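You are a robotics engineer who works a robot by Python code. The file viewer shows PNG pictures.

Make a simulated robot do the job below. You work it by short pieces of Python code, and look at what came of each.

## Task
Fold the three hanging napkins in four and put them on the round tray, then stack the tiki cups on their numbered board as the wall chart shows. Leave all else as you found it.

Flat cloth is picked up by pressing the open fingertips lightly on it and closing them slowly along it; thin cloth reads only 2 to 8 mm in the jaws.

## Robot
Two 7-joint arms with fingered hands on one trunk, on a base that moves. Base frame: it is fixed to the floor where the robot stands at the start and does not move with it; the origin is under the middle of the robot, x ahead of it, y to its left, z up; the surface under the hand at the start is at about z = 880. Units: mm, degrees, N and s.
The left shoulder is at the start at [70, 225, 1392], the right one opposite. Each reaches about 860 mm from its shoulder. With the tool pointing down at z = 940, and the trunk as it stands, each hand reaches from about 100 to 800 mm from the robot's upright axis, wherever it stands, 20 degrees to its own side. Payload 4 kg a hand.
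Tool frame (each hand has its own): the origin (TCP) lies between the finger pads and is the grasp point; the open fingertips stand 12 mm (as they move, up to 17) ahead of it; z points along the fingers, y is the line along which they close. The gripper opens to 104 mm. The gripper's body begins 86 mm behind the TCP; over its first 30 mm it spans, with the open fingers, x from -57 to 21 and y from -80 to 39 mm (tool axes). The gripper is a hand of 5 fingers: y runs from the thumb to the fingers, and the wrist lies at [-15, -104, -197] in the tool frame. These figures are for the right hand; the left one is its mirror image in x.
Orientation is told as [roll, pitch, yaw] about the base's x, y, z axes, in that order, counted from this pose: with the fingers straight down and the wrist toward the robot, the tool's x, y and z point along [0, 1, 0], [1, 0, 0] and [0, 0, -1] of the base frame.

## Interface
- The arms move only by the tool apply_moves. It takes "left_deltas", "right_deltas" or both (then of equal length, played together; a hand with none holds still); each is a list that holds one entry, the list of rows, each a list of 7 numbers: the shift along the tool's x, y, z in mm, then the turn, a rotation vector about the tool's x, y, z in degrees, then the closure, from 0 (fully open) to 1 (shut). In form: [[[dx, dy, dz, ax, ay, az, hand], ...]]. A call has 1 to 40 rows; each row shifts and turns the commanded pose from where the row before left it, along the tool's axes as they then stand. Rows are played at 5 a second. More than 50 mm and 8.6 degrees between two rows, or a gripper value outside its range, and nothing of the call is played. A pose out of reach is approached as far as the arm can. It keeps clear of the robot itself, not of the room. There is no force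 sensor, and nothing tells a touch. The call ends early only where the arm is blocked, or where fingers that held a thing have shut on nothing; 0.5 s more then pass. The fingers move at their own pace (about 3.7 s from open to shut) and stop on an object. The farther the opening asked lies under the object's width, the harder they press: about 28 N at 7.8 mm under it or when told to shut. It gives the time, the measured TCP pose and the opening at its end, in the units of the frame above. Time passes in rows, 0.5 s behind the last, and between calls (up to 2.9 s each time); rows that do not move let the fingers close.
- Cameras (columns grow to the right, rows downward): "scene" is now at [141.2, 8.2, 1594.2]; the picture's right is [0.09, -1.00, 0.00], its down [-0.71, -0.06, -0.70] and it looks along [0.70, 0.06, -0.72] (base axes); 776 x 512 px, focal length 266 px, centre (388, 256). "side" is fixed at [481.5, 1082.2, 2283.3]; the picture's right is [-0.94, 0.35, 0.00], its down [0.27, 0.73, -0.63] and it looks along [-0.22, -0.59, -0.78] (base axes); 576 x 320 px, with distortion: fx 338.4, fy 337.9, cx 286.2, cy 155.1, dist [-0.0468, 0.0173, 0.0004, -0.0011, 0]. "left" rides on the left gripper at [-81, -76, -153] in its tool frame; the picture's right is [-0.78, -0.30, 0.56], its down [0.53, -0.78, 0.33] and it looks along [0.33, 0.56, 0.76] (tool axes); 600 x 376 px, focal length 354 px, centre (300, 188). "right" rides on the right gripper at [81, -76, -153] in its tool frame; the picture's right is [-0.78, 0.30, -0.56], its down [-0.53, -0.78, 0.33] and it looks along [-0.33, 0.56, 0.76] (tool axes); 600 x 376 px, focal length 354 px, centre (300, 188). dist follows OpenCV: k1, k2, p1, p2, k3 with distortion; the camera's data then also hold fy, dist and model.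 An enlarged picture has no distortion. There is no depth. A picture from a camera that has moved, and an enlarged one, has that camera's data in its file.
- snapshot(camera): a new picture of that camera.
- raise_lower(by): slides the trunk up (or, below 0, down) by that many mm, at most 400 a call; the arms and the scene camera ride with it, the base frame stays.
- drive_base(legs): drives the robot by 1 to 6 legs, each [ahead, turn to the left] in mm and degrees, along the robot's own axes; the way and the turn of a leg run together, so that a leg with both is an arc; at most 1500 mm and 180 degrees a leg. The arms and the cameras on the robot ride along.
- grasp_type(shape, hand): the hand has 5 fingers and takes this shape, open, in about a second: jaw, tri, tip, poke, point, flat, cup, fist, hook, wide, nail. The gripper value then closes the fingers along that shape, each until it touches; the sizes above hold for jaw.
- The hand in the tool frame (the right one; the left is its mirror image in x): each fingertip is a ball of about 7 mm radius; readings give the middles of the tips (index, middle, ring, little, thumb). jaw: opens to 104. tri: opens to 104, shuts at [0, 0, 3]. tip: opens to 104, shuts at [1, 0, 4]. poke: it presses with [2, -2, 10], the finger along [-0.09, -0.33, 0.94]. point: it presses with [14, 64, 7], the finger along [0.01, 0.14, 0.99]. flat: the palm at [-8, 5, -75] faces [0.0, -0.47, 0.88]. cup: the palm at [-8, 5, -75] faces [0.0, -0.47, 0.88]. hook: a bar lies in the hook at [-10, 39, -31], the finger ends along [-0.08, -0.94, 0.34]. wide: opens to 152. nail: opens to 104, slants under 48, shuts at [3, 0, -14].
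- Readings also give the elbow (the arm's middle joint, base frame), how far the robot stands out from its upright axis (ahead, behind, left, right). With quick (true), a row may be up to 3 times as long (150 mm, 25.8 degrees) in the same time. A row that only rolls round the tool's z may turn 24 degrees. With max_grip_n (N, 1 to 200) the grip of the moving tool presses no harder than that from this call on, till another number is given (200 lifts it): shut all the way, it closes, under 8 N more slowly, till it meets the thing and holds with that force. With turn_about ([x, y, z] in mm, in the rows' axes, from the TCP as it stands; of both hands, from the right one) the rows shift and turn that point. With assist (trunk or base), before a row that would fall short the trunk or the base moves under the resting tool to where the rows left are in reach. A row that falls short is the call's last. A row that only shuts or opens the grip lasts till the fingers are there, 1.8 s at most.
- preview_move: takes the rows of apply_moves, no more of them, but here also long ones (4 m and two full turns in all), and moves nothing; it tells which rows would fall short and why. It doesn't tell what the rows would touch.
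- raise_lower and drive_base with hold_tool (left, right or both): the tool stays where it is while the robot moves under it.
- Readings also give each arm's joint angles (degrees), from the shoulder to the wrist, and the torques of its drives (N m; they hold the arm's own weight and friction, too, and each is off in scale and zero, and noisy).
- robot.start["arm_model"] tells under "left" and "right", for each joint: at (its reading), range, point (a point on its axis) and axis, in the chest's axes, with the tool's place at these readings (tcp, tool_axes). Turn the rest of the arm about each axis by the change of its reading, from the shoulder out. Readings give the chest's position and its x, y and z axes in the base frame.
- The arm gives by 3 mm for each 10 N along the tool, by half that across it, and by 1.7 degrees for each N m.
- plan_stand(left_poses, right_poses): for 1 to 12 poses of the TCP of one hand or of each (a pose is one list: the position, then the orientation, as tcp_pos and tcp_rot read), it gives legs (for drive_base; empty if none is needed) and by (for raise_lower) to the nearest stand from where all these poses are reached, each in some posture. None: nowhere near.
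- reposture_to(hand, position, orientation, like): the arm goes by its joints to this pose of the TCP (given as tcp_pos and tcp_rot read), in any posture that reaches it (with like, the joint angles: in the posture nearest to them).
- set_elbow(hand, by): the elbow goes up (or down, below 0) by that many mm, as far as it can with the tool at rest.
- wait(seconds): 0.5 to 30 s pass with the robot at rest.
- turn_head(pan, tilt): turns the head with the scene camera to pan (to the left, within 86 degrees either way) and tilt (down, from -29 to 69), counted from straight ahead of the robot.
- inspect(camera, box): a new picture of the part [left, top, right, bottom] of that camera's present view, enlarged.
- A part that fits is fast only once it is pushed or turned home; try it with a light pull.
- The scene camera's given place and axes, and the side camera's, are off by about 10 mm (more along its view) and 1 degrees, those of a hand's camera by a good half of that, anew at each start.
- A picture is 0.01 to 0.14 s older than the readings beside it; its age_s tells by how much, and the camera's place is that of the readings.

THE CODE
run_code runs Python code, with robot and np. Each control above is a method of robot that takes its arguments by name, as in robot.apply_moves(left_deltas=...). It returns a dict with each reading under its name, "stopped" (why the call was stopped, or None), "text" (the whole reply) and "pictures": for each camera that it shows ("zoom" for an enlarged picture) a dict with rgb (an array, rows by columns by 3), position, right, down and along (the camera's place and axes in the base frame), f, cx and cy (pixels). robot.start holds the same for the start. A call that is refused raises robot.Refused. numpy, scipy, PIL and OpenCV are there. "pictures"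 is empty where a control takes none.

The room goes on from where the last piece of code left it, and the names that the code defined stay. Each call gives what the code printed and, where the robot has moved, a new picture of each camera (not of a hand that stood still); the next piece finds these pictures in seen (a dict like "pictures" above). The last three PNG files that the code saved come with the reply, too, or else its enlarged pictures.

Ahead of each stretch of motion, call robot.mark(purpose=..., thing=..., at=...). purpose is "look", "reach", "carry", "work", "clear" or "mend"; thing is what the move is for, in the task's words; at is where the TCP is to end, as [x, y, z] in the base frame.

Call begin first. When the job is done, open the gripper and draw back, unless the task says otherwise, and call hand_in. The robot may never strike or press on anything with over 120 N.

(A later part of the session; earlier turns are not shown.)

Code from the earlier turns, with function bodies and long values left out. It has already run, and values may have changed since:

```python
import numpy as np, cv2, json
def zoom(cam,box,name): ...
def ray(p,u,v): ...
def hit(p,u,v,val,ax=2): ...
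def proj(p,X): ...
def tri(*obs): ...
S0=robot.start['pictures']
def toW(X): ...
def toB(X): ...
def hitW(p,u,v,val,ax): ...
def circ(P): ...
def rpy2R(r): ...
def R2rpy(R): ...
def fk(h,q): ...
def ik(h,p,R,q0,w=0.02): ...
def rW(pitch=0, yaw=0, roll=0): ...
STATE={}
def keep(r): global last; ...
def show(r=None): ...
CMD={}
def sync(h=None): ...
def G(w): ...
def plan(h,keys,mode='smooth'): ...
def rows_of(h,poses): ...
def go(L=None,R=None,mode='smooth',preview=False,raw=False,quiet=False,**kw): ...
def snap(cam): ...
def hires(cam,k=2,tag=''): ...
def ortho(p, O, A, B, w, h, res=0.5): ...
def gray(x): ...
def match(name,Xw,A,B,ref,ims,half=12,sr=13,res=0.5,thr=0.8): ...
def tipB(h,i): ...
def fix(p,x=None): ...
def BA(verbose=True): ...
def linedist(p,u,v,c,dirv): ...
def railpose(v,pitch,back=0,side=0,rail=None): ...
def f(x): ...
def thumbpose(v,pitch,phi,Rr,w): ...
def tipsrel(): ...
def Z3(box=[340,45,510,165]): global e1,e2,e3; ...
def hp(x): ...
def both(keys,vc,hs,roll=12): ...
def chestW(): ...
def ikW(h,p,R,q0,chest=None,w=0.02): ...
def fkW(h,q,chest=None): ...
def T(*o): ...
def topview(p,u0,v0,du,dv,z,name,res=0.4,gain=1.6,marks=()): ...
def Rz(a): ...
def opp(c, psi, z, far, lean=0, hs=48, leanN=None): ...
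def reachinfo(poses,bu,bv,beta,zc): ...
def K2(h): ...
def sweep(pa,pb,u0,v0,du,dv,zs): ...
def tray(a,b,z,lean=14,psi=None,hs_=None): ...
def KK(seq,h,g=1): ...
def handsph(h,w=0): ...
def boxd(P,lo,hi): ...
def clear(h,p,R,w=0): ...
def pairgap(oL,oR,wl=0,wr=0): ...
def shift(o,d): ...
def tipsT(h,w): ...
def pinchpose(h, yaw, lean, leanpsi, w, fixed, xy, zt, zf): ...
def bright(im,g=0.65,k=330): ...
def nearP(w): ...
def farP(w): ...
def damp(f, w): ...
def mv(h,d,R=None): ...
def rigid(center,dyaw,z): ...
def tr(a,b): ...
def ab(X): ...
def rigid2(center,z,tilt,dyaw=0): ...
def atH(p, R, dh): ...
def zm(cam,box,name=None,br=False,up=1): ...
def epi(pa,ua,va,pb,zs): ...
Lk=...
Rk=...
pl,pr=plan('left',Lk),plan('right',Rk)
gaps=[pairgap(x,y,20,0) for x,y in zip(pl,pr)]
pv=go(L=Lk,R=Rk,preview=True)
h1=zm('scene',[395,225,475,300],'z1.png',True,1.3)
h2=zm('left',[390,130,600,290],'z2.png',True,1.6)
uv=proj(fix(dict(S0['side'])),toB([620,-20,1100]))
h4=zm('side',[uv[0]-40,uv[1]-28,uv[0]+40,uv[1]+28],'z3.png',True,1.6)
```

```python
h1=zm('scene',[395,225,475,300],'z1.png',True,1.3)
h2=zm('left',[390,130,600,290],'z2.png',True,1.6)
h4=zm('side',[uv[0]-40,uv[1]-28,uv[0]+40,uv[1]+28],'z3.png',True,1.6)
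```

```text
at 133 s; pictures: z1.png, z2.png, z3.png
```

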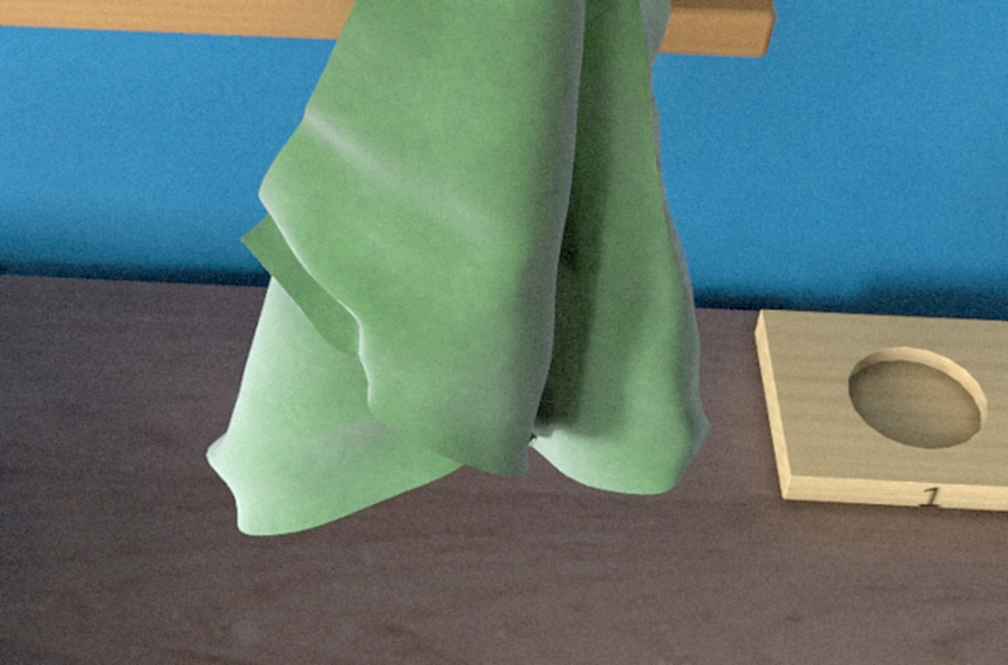

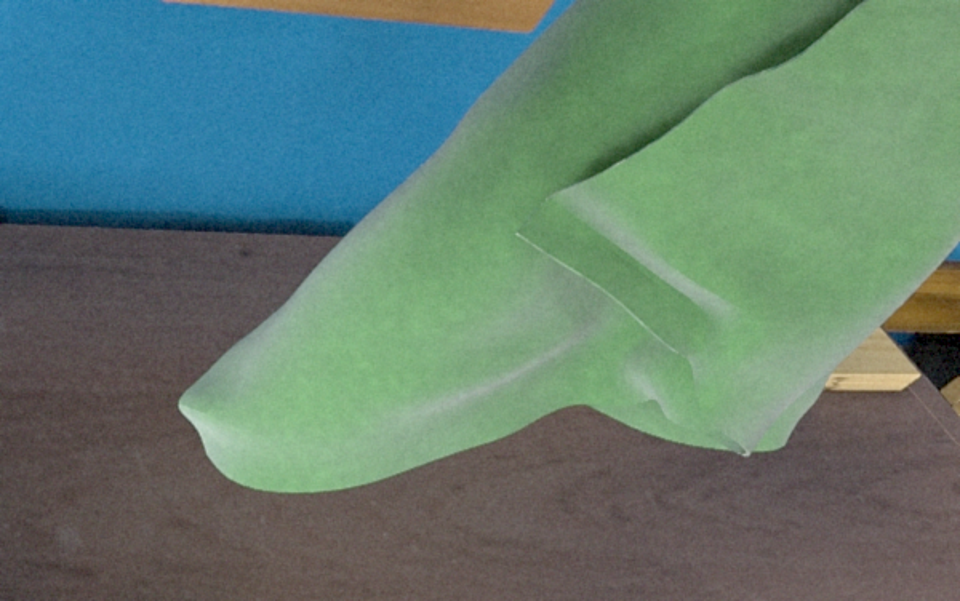

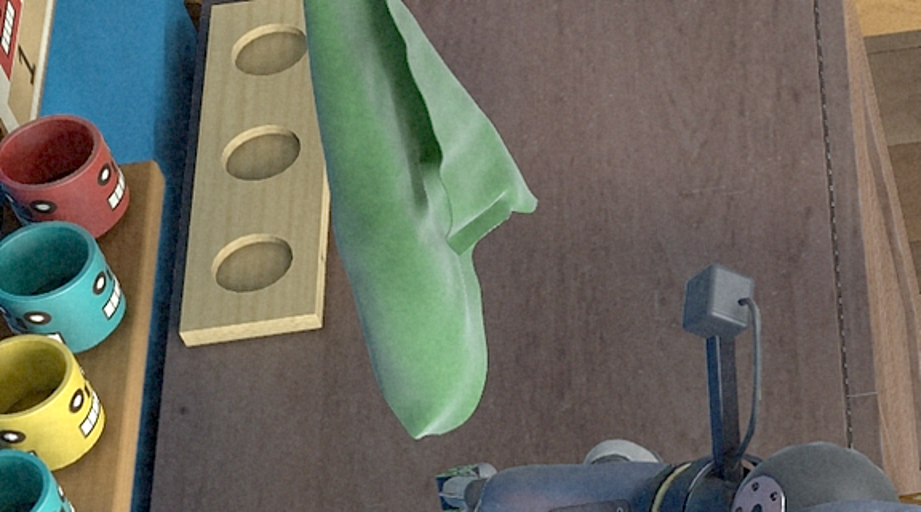

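```python
Lg=rW(0,-15,-55);Pg=np.array([621,-2,1133.])
Lk=[(8,Pg-55*Lg[:,2]+[0,10,-10],Lg,G(26))]
pl=plan('left',Lk);print([pairgap(x,(CMD['right']['p'],CMD['right']['R']),30,0) for x in pl], pairgap((Pg,Lg),(CMD['right']['p'],CMD['right']['R']),30,0))
robot.mark(purpose='mend',thing='green napkin',at=toB(Lk[0][1]).tolist())
r=go(L=Lk);r=keep(robot.wait(seconds=6))
h1=zm('scene',[395,225,475,300],'z1.png',True,1.3)
h2=zm('left',[270,130,500,330],'z2.png',True,1.6)
h4=zm('side',[uv[0]-40,uv[1]-28,uv[0]+40,uv[1]+28],'z3.png',True,1.6)
```

```text
[220, 210, 200, 189, 180, 173, 168, 166] 129
left err [-0.7  0.3  1.2] [-0.2  0.5 -0.2]
t 134.9 stopped None
left W [ 632.    51.8 1155.7] rpyW [-55.3   0.4 -15.2] w 26.8 q [ 120.   37. -146.  106.   64.   16.  105.] tips [[-6.3, 18.5, 3.0], [10.8, 19.6, 3.5], [-0.7, -15.8, 1.4]]
right W [ 640.1  -58.8 1319.8] rpyW [ 15.2 -18.   -0.3] w 0.0 q [  72.   24.  -40.  118.   39. -103.   61.] tips [[7.4, 7.8, 2.8], [-10.8, 2.2, 4.3], [2.4, -3.0, 2.0]]
chest W [  90.9    8.1 1326.6] hdg -0.5400000000000009
at 141 s; pictures: scene, left, side, z1.png, z2.png, z3.png
```

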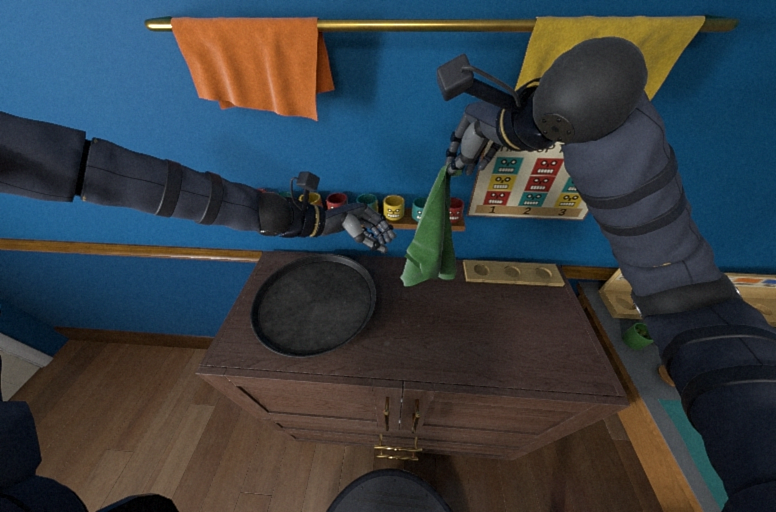

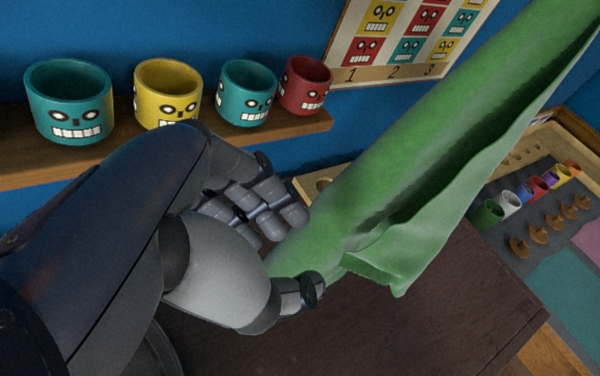

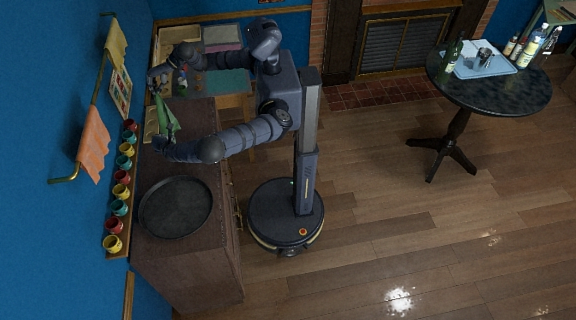

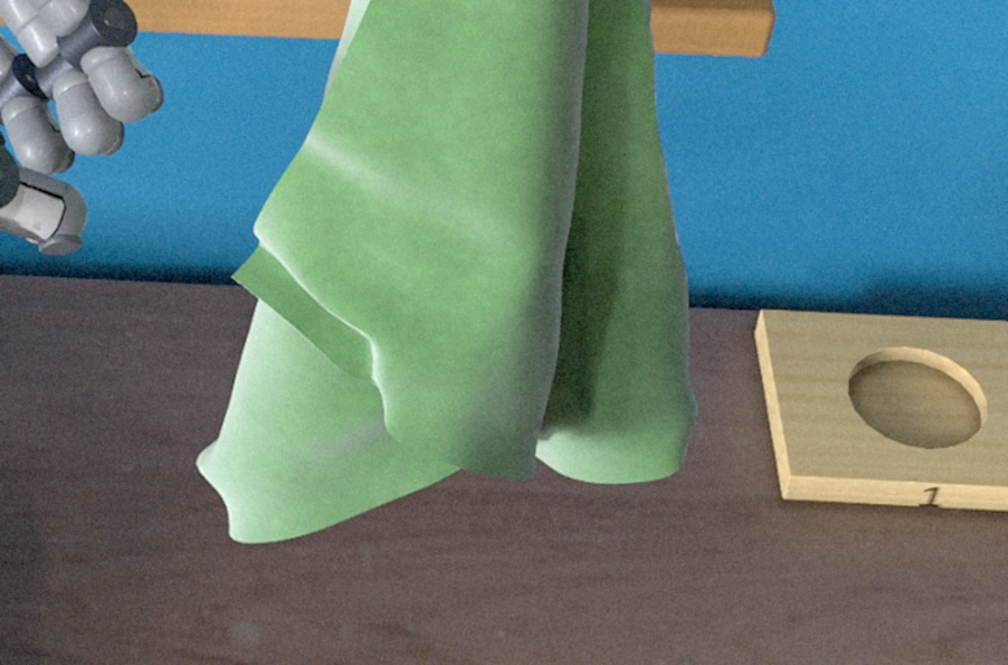

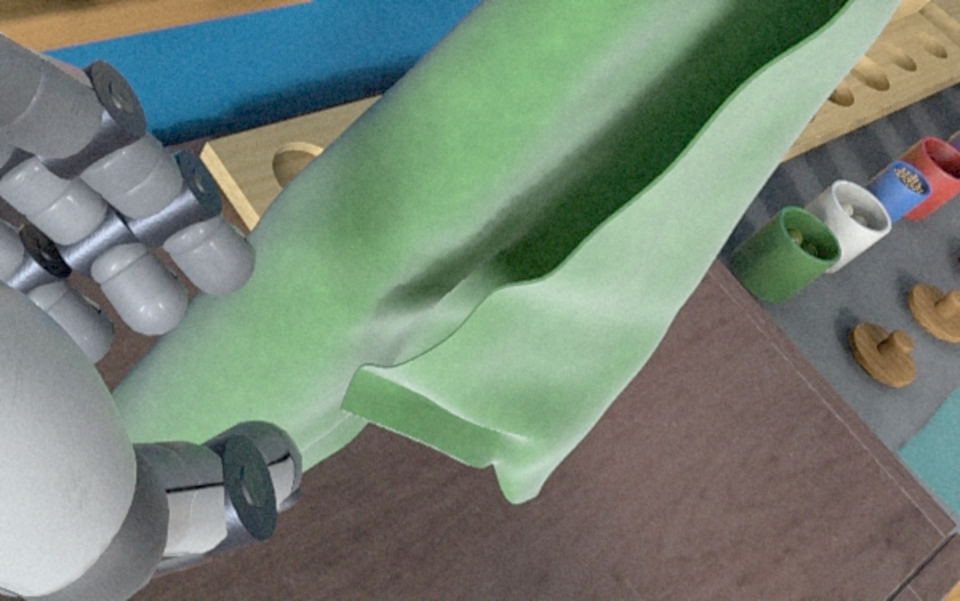

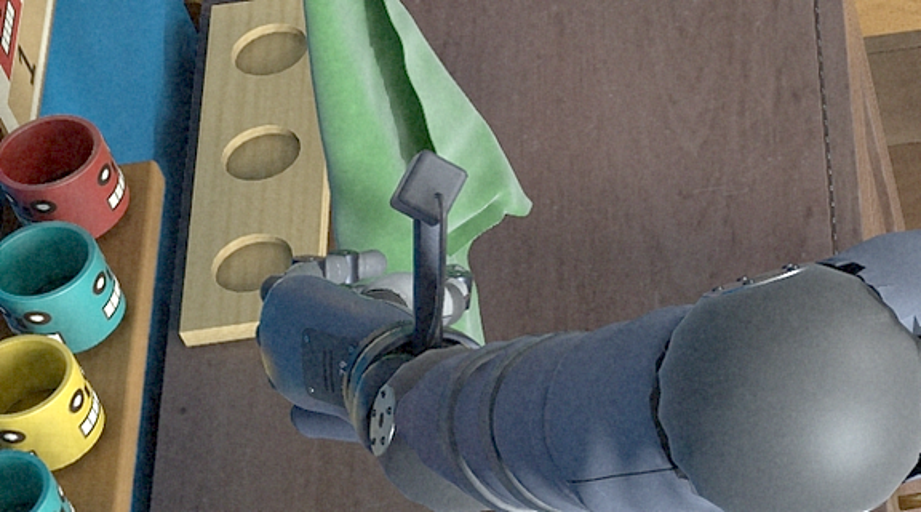

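```python
print('tip',T((h1,232/1.3,277/1.3),(h2,342/1.6,408/1.6)))
print('kink',T((h1,254/1.3,231/1.3),(h2,362/1.6,367/1.6)))
print('edge up',T((h1,305/1.3,143/1.3),(h2,500/1.6,286/1.6)))
print('hem pt',T((h1,370/1.3,381/1.3),(h2,490/1.6,465/1.6)))
print('kink2',T((h1,370/1.3,343/1.3),(h2,500/1.6,435/1.6)))
```

```text
tip (array([ 620.5,   12.5, 1126.9]), [0.1, 0.1])
kink (array([ 624.9,    8.4, 1137.1]), [1.1, 1.1])
edge up (array([ 617.9,   -2. , 1173.1]), [0.4, 0.4])
hem pt (array([ 596. ,  -20.3, 1119.3]), [0.6, 0.6])
kink2 (array([ 599.5,  -19.6, 1128.7]), [0.5, 0.5])
at 141 s; pictures: none, as the robot has not moved
```

```python
Lg=rW(0,-28,-52);Pg=np.array([612,1.5,1140.])
Lk=[(4,Pg-30*Lg[:,2]+[0,0,-6],Lg,G(24)),(9,Pg,Lg,G(24)),(14,None,None,1),(16,None,None,1)]
pv=go(L=Lk,preview=True)
if 'every row is in reach' in pv['text']:
    robot.mark(purpose='mend',thing='green napkin',at=toB(Pg).tolist())
    r=go(L=Lk,max_grip_n=20)
    h1=zm('scene',[385,215,475,300],'z1.png',True,1.3)
    h2=zm('left',[210,160,420,330],'z2.png',True,1.6)
```

```text
rows 16 {'left': (np.float64(9.0), np.float64(4.5))}
every row is in reach
left fingertips at the last pose, as now bent (base frame): [[614.0, -118.0, 1142.0], [621.0, -109.0, 1130.0], [630.0, -99.0, 1119.0], [642.0, -86.0, 1115.0], [585.0, -89.0, 1139.0]]
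left err [-1.3  0.6  0.2] [-0.1  0.5 -0.1]
t 145.5 stopped None
left W [ 610.7    2.1 1140.2] rpyW [-52.3   0.4 -28.1] w 4.4 q [ 114.   31. -139.  100.   37.   19.  126.] tips [[-6.1, 8.8, 4.4], [10.9, 7.6, 2.3], [0.0, -2.2, -0.2]]
right W [ 639.8  -59.2 1319.5] rpyW [ 15.2 -18.   -0.3] w 0.0 q [  72.   24.  -40.  118.   39. -103.   61.] tips [[7.4, 7.8, 2.8], [-10.8, 2.2, 4.3], [2.4, -3.0, 2.0]]
chest W [  90.8    7.8 1326.3] hdg -0.5500000000000007
at 146 s; pictures: scene, left, side, z1.png, z2.png
```

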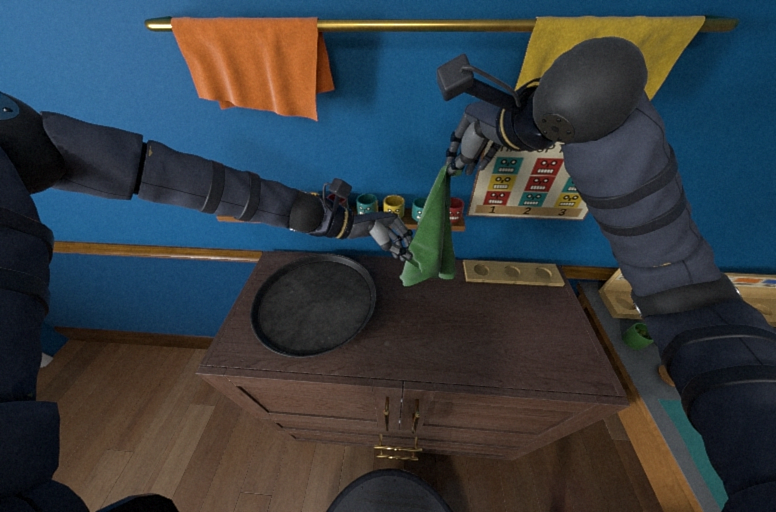

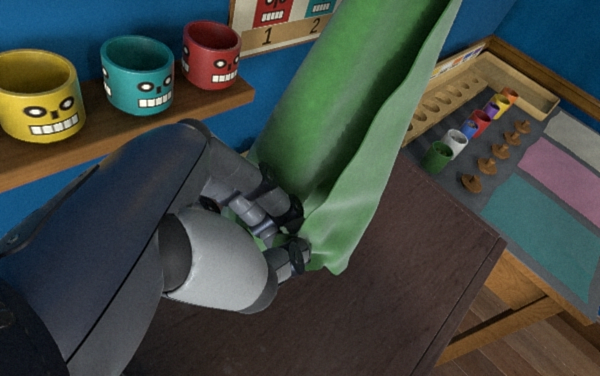

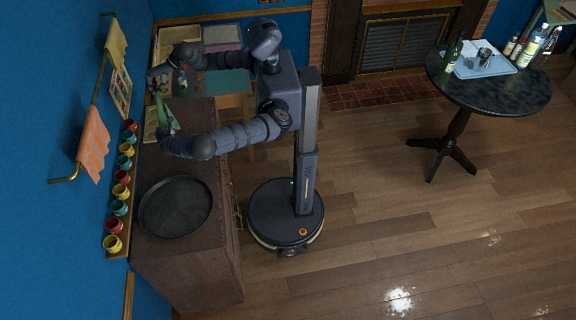

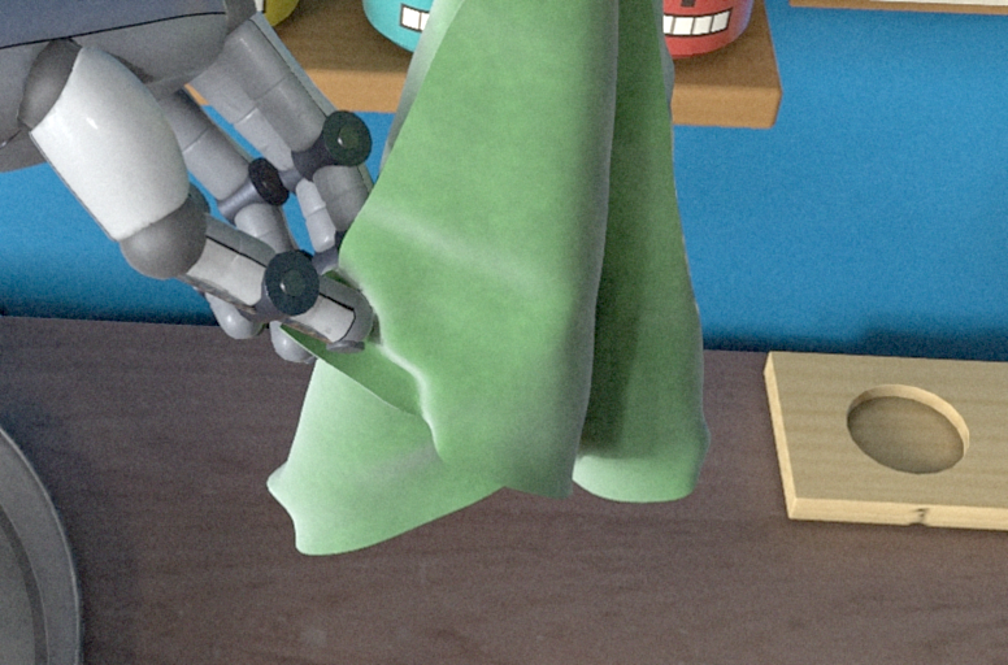

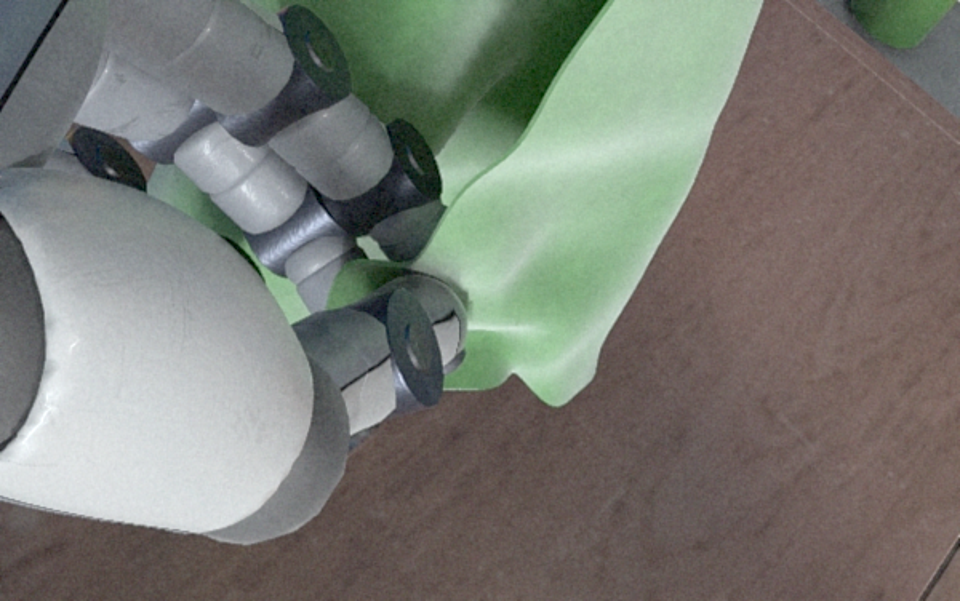

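```python
def simq(h,poses,w=0.05,chest=None,q=None):
    q=STATE[h]['q'] if q is None else q;out=[]
    for p,R,g in poses:
        q,e=ikW(h,p,R,q,chest,w);out.append(np.r_[q,e].round(0))
    return np.array(out)
Lk=[(7,[600,38,1185],rW(-8,-16,-32),1),(15,[585,42,1215],rW(-5,0,-14),1)]
Rk=[(7,[610,-130,1275],rW(-12,0,15),1),(15,[585,-160,1215],rW(-5,0,14),1)]
pl,pr=plan('left',Lk),plan('right',Rk)
print([pairgap(x,y) for x,y in zip(pl,pr)]);print([round(np.linalg.norm(x[0]-y[0])) for x,y in zip(pl,pr)])
print(simq('left',pl))
pv=go(L=Lk,R=Rk,preview=True)
```

```text
[135, 132, 129, 127, 124, 121, 115, 105, 93, 81, 69, 59, 50, 43, 40]
[188, 184, 182, 183, 186, 189, 191, 191, 191, 192, 194, 196, 198, 200, 202]
[[ 116.   32. -139.  102.   37.   15.  124.    0.]
 [ 118.   34. -138.  105.   37.   11.  123.    0.]
 [ 120.   36. -138.  109.   36.    5.  122.    0.]
 [ 122.   37. -137.  113.   35.   -1.  122.    0.]
 [ 124.   38. -137.  116.   35.   -6.  122.    0.]
 [ 127.   38. -138.  119.   35.  -11.  122.    0.]
 [ 130.   37. -139.  121.   37.  -15.  123.    0.]
 [ 133.   34. -140.  122.   40.  -18.  123.    0.]
 [ 137.   31. -141.  123.   44.  -20.  124.    0.]
 [ 140.   28. -142.  124.   48.  -23.  125.    0.]
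 [ 143.   24. -143.  124.   53.  -25.  125.    0.]
 [ 146.   21. -143.  125.   58.  -27.  125.    0.]
 [ 148.   18. -143.  125.   62.  -29.  125.    0.]
 [ 149.   16. -143.  125.   66.  -30.  124.    0.]
 [ 150.   14. -143.  124.   68.  -31.  123.    0.]]
rows 15 {'left': (np.float64(10.5), np.float64(4.4)), 'right': (np.float64(15.1), np.float64(1.1))}
every row is in reach
left fingertips at the last pose, as now bent (base frame): [[591.0, -63.0, 1214.0], [592.0, -46.0, 1212.0], [592.0, -29.0, 1209.0], [598.0, -13.0, 1218.0], [581.0, -55.0, 1216.0]]
right fingertips at the last pose, as now bent (base frame): [[559.0, -248.0, 1214.0], [550.0, -264.0, 1208.0], [546.0, -281.0, 1208.0], [544.0, -299.0, 1216.0], [547.0, -251.0, 1213.0]]
at 146 s; pictures: scene, side
```

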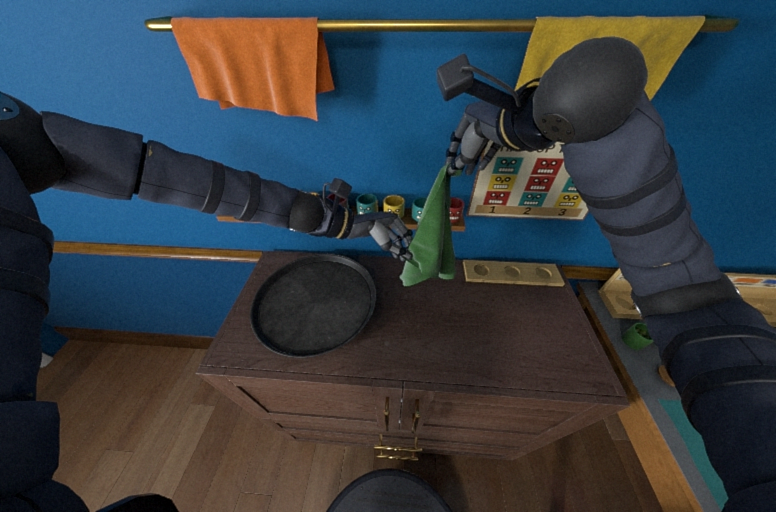

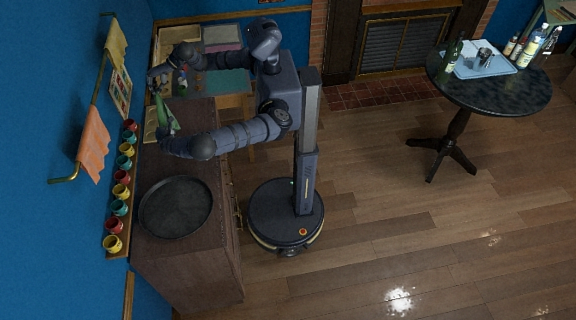

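```python
robot.mark(purpose='mend',thing='green napkin',at=toB(Rk[-1][1]).tolist())
r=go(L=Lk,R=Rk);print(r['left_elbow'],r['right_elbow'])
h1=zm('scene',[350,180,580,380],'z1.png',True,1.5)
```

```text
left err [-0.4  0.8  0. ] [0.1 0.5 0.1]
right err [-0.   1.2 -0.9] [-0.1  0.1 -0.2]
t 149.1 stopped None
left W [ 584.6   42.8 1215. ] rpyW [-13.9  -4.5   0.1] w 2.3 q [ 142.   24. -133.  124.   70.  -43.  114.] tips [[-7.7, 7.5, 4.9], [11.0, 6.3, 2.0], [-1.9, -2.2, 0.4]]
right W [ 585.  -158.8 1214.1] rpyW [13.9 -4.9 -0.2] w 0.0 q [  53.   42.  -30.  129.   52. -100.   59.] tips [[7.4, 7.8, 2.8], [-10.8, 2.2, 4.3], [2.4, -3.0, 2.0]]
chest W [  90.9    7.7 1326. ] hdg -0.5500000000000007
[419.0, 283.0, 1559.0] [290.0, -489.0, 1188.0]
at 149 s; pictures: scene, right, left, side, z1.png
```

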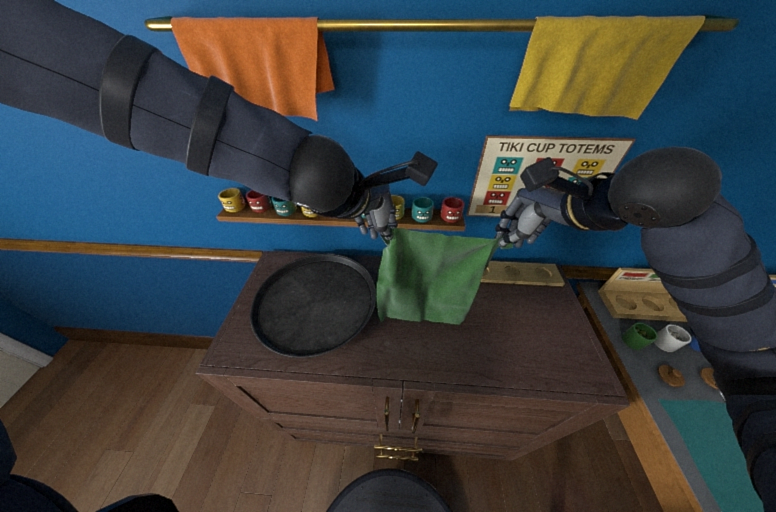

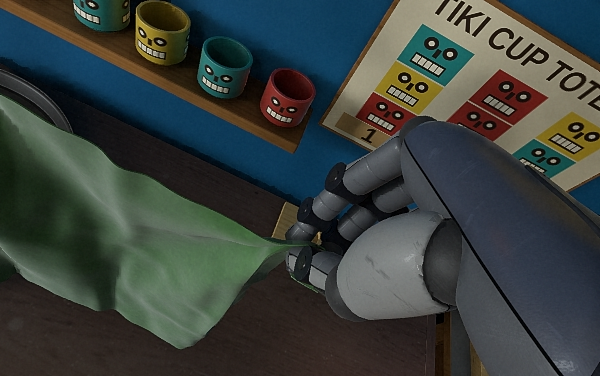

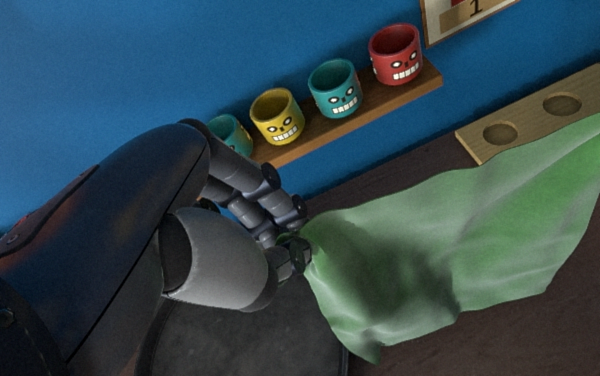

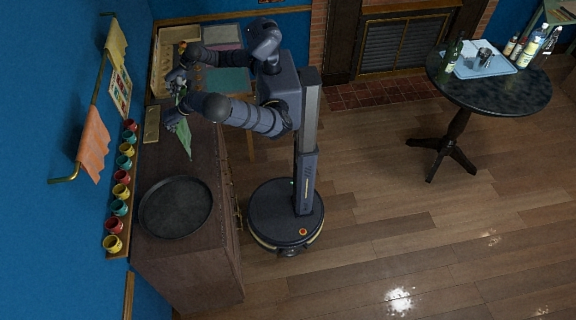

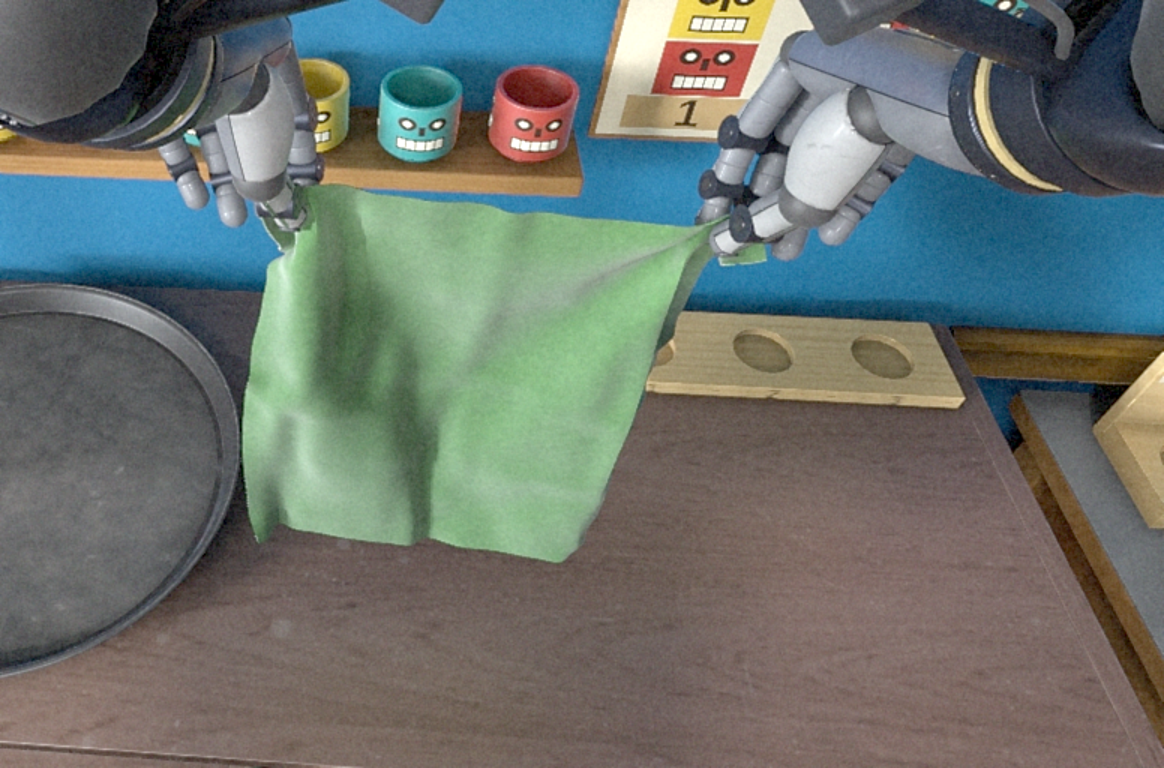

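```python
uv=proj(fix(dict(S0['side'])),toB([585,-50,1090]))
h4=zm('side',[uv[0]-55,uv[1]-40,uv[0]+55,uv[1]+40],'z1.png',True,1.8)
h2=zm('right',[0,80,350,376],'z2.png',True,1.6)
h1=zm('scene',[365,215,515,335],'z3.png',True,1.4)
```

```text
at 151 s; pictures: z1.png, z2.png, z3.png
```

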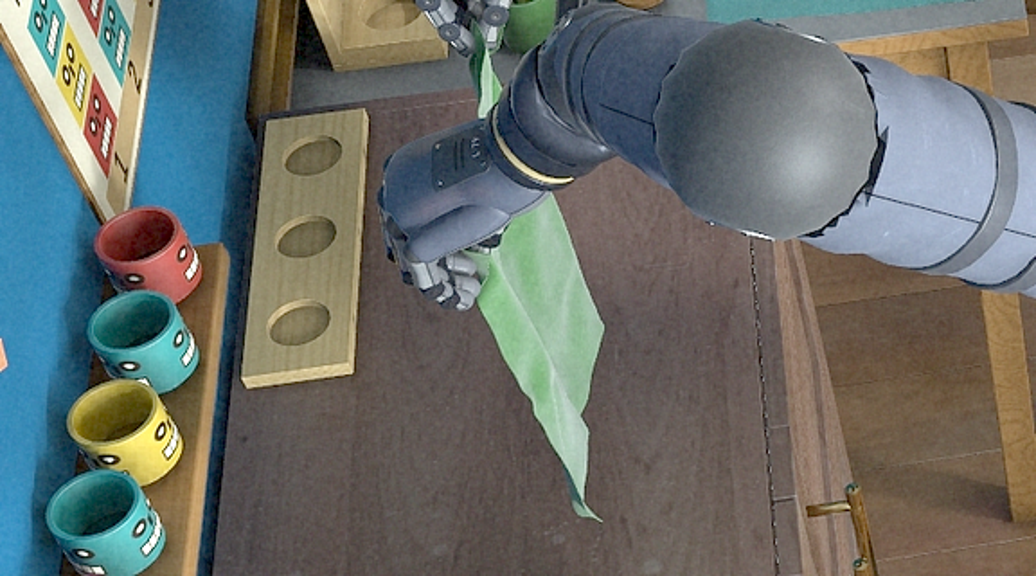

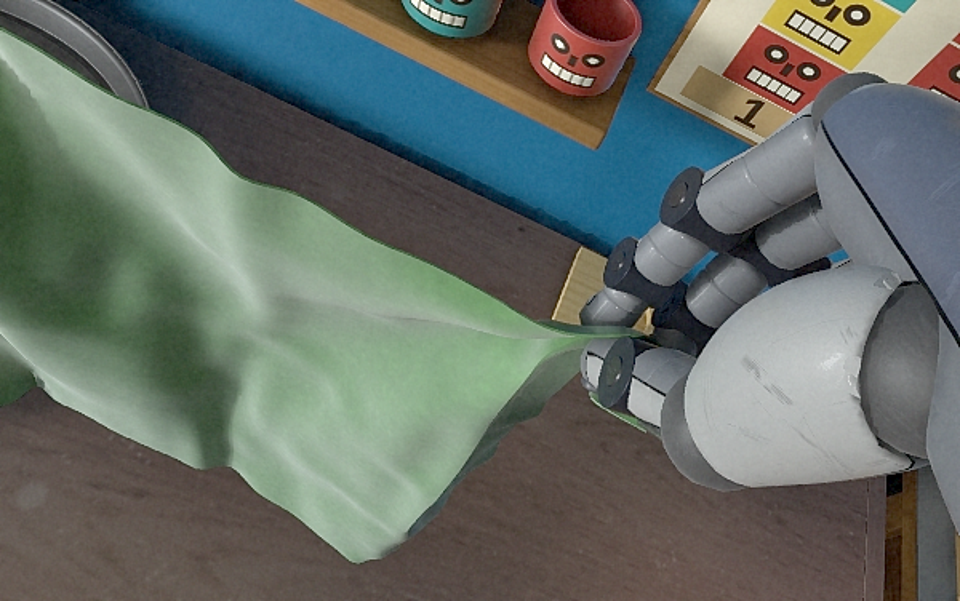

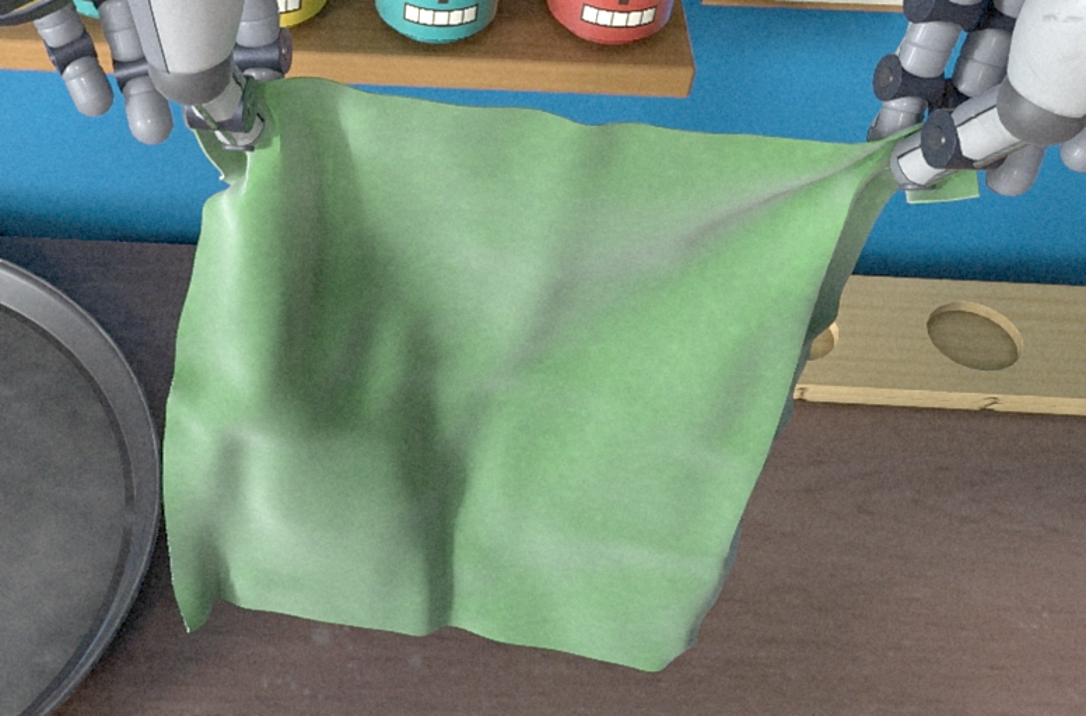

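```python
VC=-62
L,R=both([(7,722,1165,-22,1),(9,716,1140,-24,1),(14,640,1065,-25,1),(19,560,985,-25,1),(23,497,920,-25,1),(26,466,900,-25,1)],VC,102,13)
pl,pr=plan('left',L),plan('right',R)
print(min(clear('left',x[0],x[1])[0] for x in pl),min(clear('right',x[0],x[1])[0] for x in pr),min(pairgap(x,y) for x,y in zip(pl,pr)))
print(simq('left',pl)[::5])
pv=go(L=L,R=R,preview=True)
if 'every row is in reach' in pv['text']:
    robot.mark(purpose='mend',thing='green napkin',at=toB(R[-1][1]).tolist())
    r=go(L=L,R=R)
    h1=zm('scene',[355,270,535,410],'z1.png',True,1.4)
```

```text
56 59 35
[[ 139.   23. -133.  123.   65.  -43.  116.    0.]
 [ 123.   20. -134.  107.   38.  -45.  125.    0.]
 [ 113.   21. -134.  112.   20.  -57.  135.    0.]
 [ 101.   18. -137.  122.    7.  -75.  144.    0.]
 [  85.   13. -143.  123.   -4.  -92.  150.    0.]
 [  71.   12. -144.  121.  -13. -101.  147.    0.]]
rows 26 {'left': (np.float64(27.8), np.float64(3.0)), 'right': (np.float64(27.8), np.float64(3.0))}
every row is in reach
left fingertips at the last pose, as now bent (base frame): [[471.0, -47.0, 903.0], [473.0, -28.0, 900.0], [475.0, -11.0, 898.0], [475.0, 5.0, 906.0], [463.0, -38.0, 901.0]]
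right fingertips at the last pose, as now bent (base frame): [[441.0, -232.0, 902.0], [435.0, -248.0, 895.0], [430.0, -265.0, 894.0], [426.0, -282.0, 902.0], [431.0, -235.0, 897.0]]
left err [-2.2  1.4  1.6] [-0.2  0.2 -0.2]
right err [ 0.1  1.8 -0.5] [ 0.2 -0.  -0.1]
t 156.7 stopped None
left W [463.8  41.4 901.6] rpyW [-13.2 -24.8  -0.1] w 2.3 q [  54.   28. -124.  121.  -28.  -92.  125.] tips [[-7.7, 7.5, 4.9], [11.0, 6.3, 2.0], [-1.1, -1.0, -0.1]]
right W [ 466.1 -162.2  899.5] rpyW [ 13.2 -25.   -0.2] w 0.0 q [-24.  42. -31. 126. -36. -36.  78.] tips [[7.4, 7.8, 2.8], [-10.8, 2.2, 4.3], [2.4, -3.0, 2.0]]
chest W [  90.4    8.  1326.1] hdg -0.5500000000000007
at 157 s; pictures: scene, right, left, side, z1.png
```

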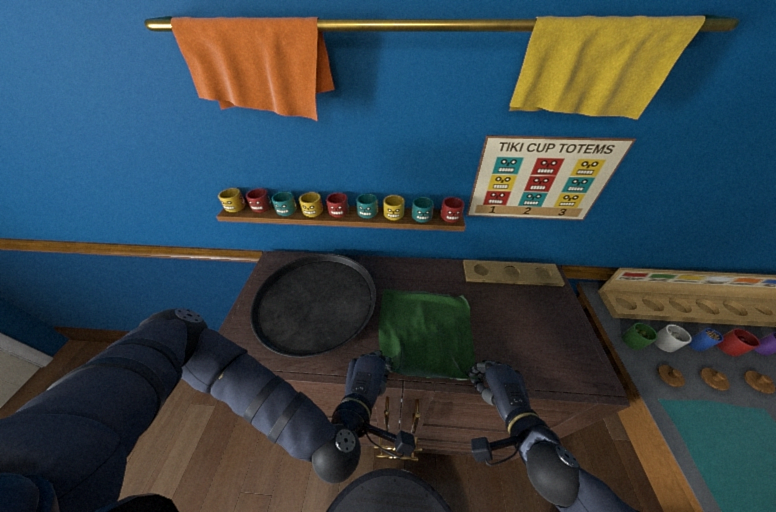

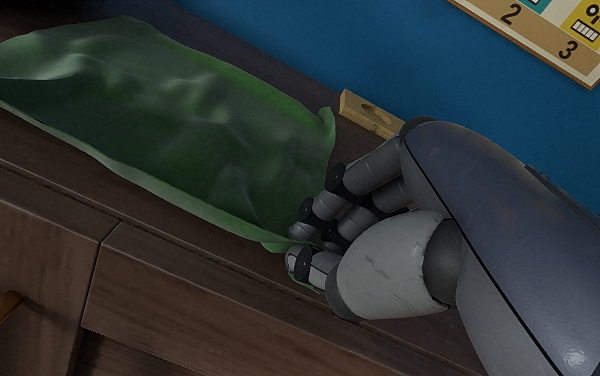

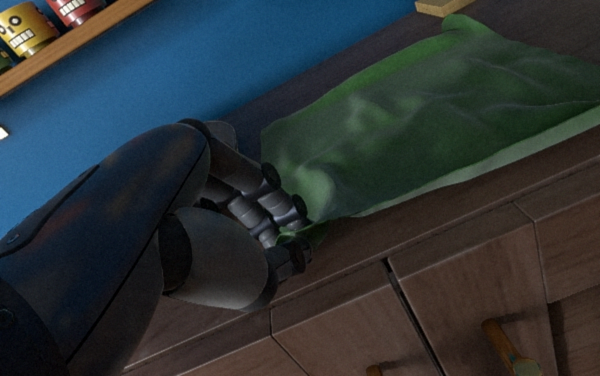

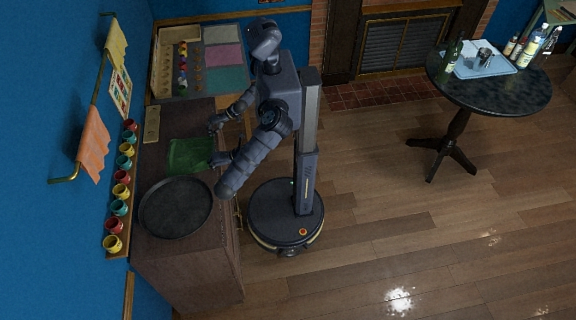

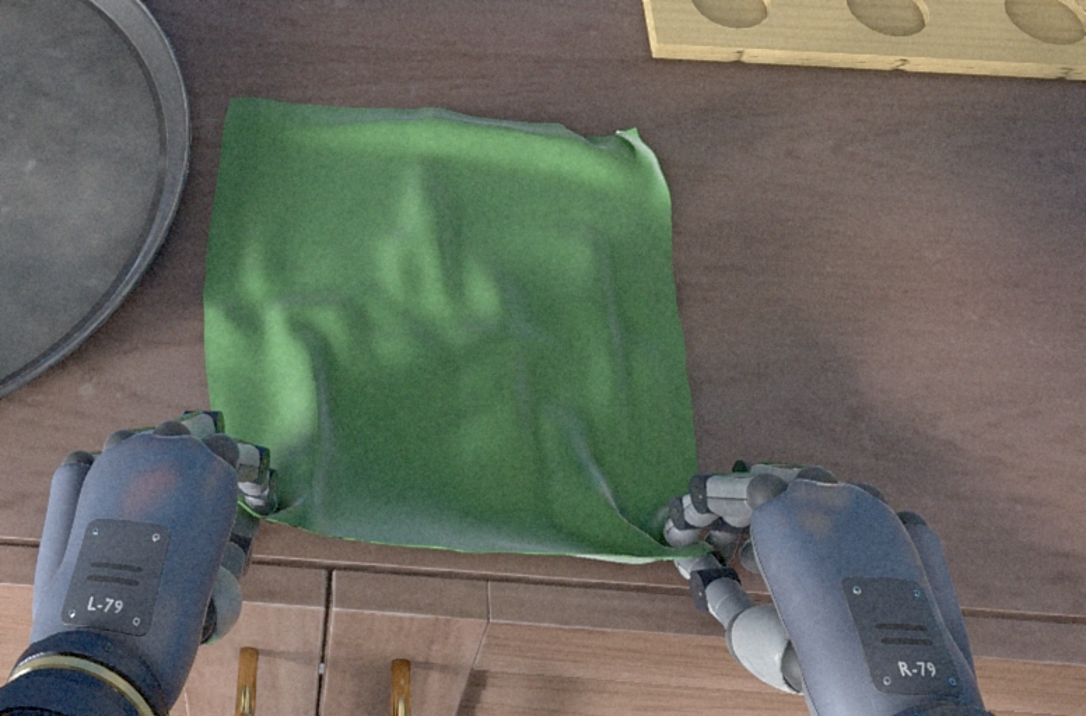

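```python
L,R=both([(3,452,901,-25,G(32)),(5,448,925,-23,G(36)),(10,500,985,-12,G(36))],VC,104,12)
L[-1]=(10,[500,VC+125,985],L[-1][2],G(36));R[-1]=(10,[500,VC-125,985],R[-1][2],G(36))
robot.mark(purpose='mend',thing='green napkin',at=toB(R[-1][1]).tolist())
r=go(L=L,R=R)
h1=zm('scene',[355,270,535,410],'z1.png',True,1.4)
le9=hires('left',2,'s9');ri9=hires('right',2,'s9')
topview(h1,760,100,330,330,884,'z2.png',res=0.4,gain=1.8);topview(ri9,760,100,330,330,884,'z3.png',res=0.4,gain=2.4);
```

```text
left err [-1.8  1.   1.5] [-0.3  0.5 -0.1]
right err [ 0.3  2.  -0.4] [ 0.1 -0.1 -0.4]
t 159.1 stopped None
left W [498.2  64.  986.5] rpyW [-12.3 -11.5  -0. ] w 33.5 q [  66.   39. -108.  134.    3.  -84.  112.] tips [[-5.7, 24.2, 3.8], [11.1, 25.3, 4.1], [0.2, -25.7, 2.8]]
right W [ 500.3 -185.   984.6] rpyW [ 12.1 -12.1  -0.4] w 36.1 q [ -3.  55. -31. 138.   7. -60.  65.] tips [[5.9, 25.2, 3.5], [-11.1, 25.1, 4.0], [-0.3, -26.4, 2.9]]
chest W [  90.7    7.9 1326.2] hdg -0.5500000000000007
at 159 s; pictures: scene, right, left, side, z1.png, z2.png, z3.png
```

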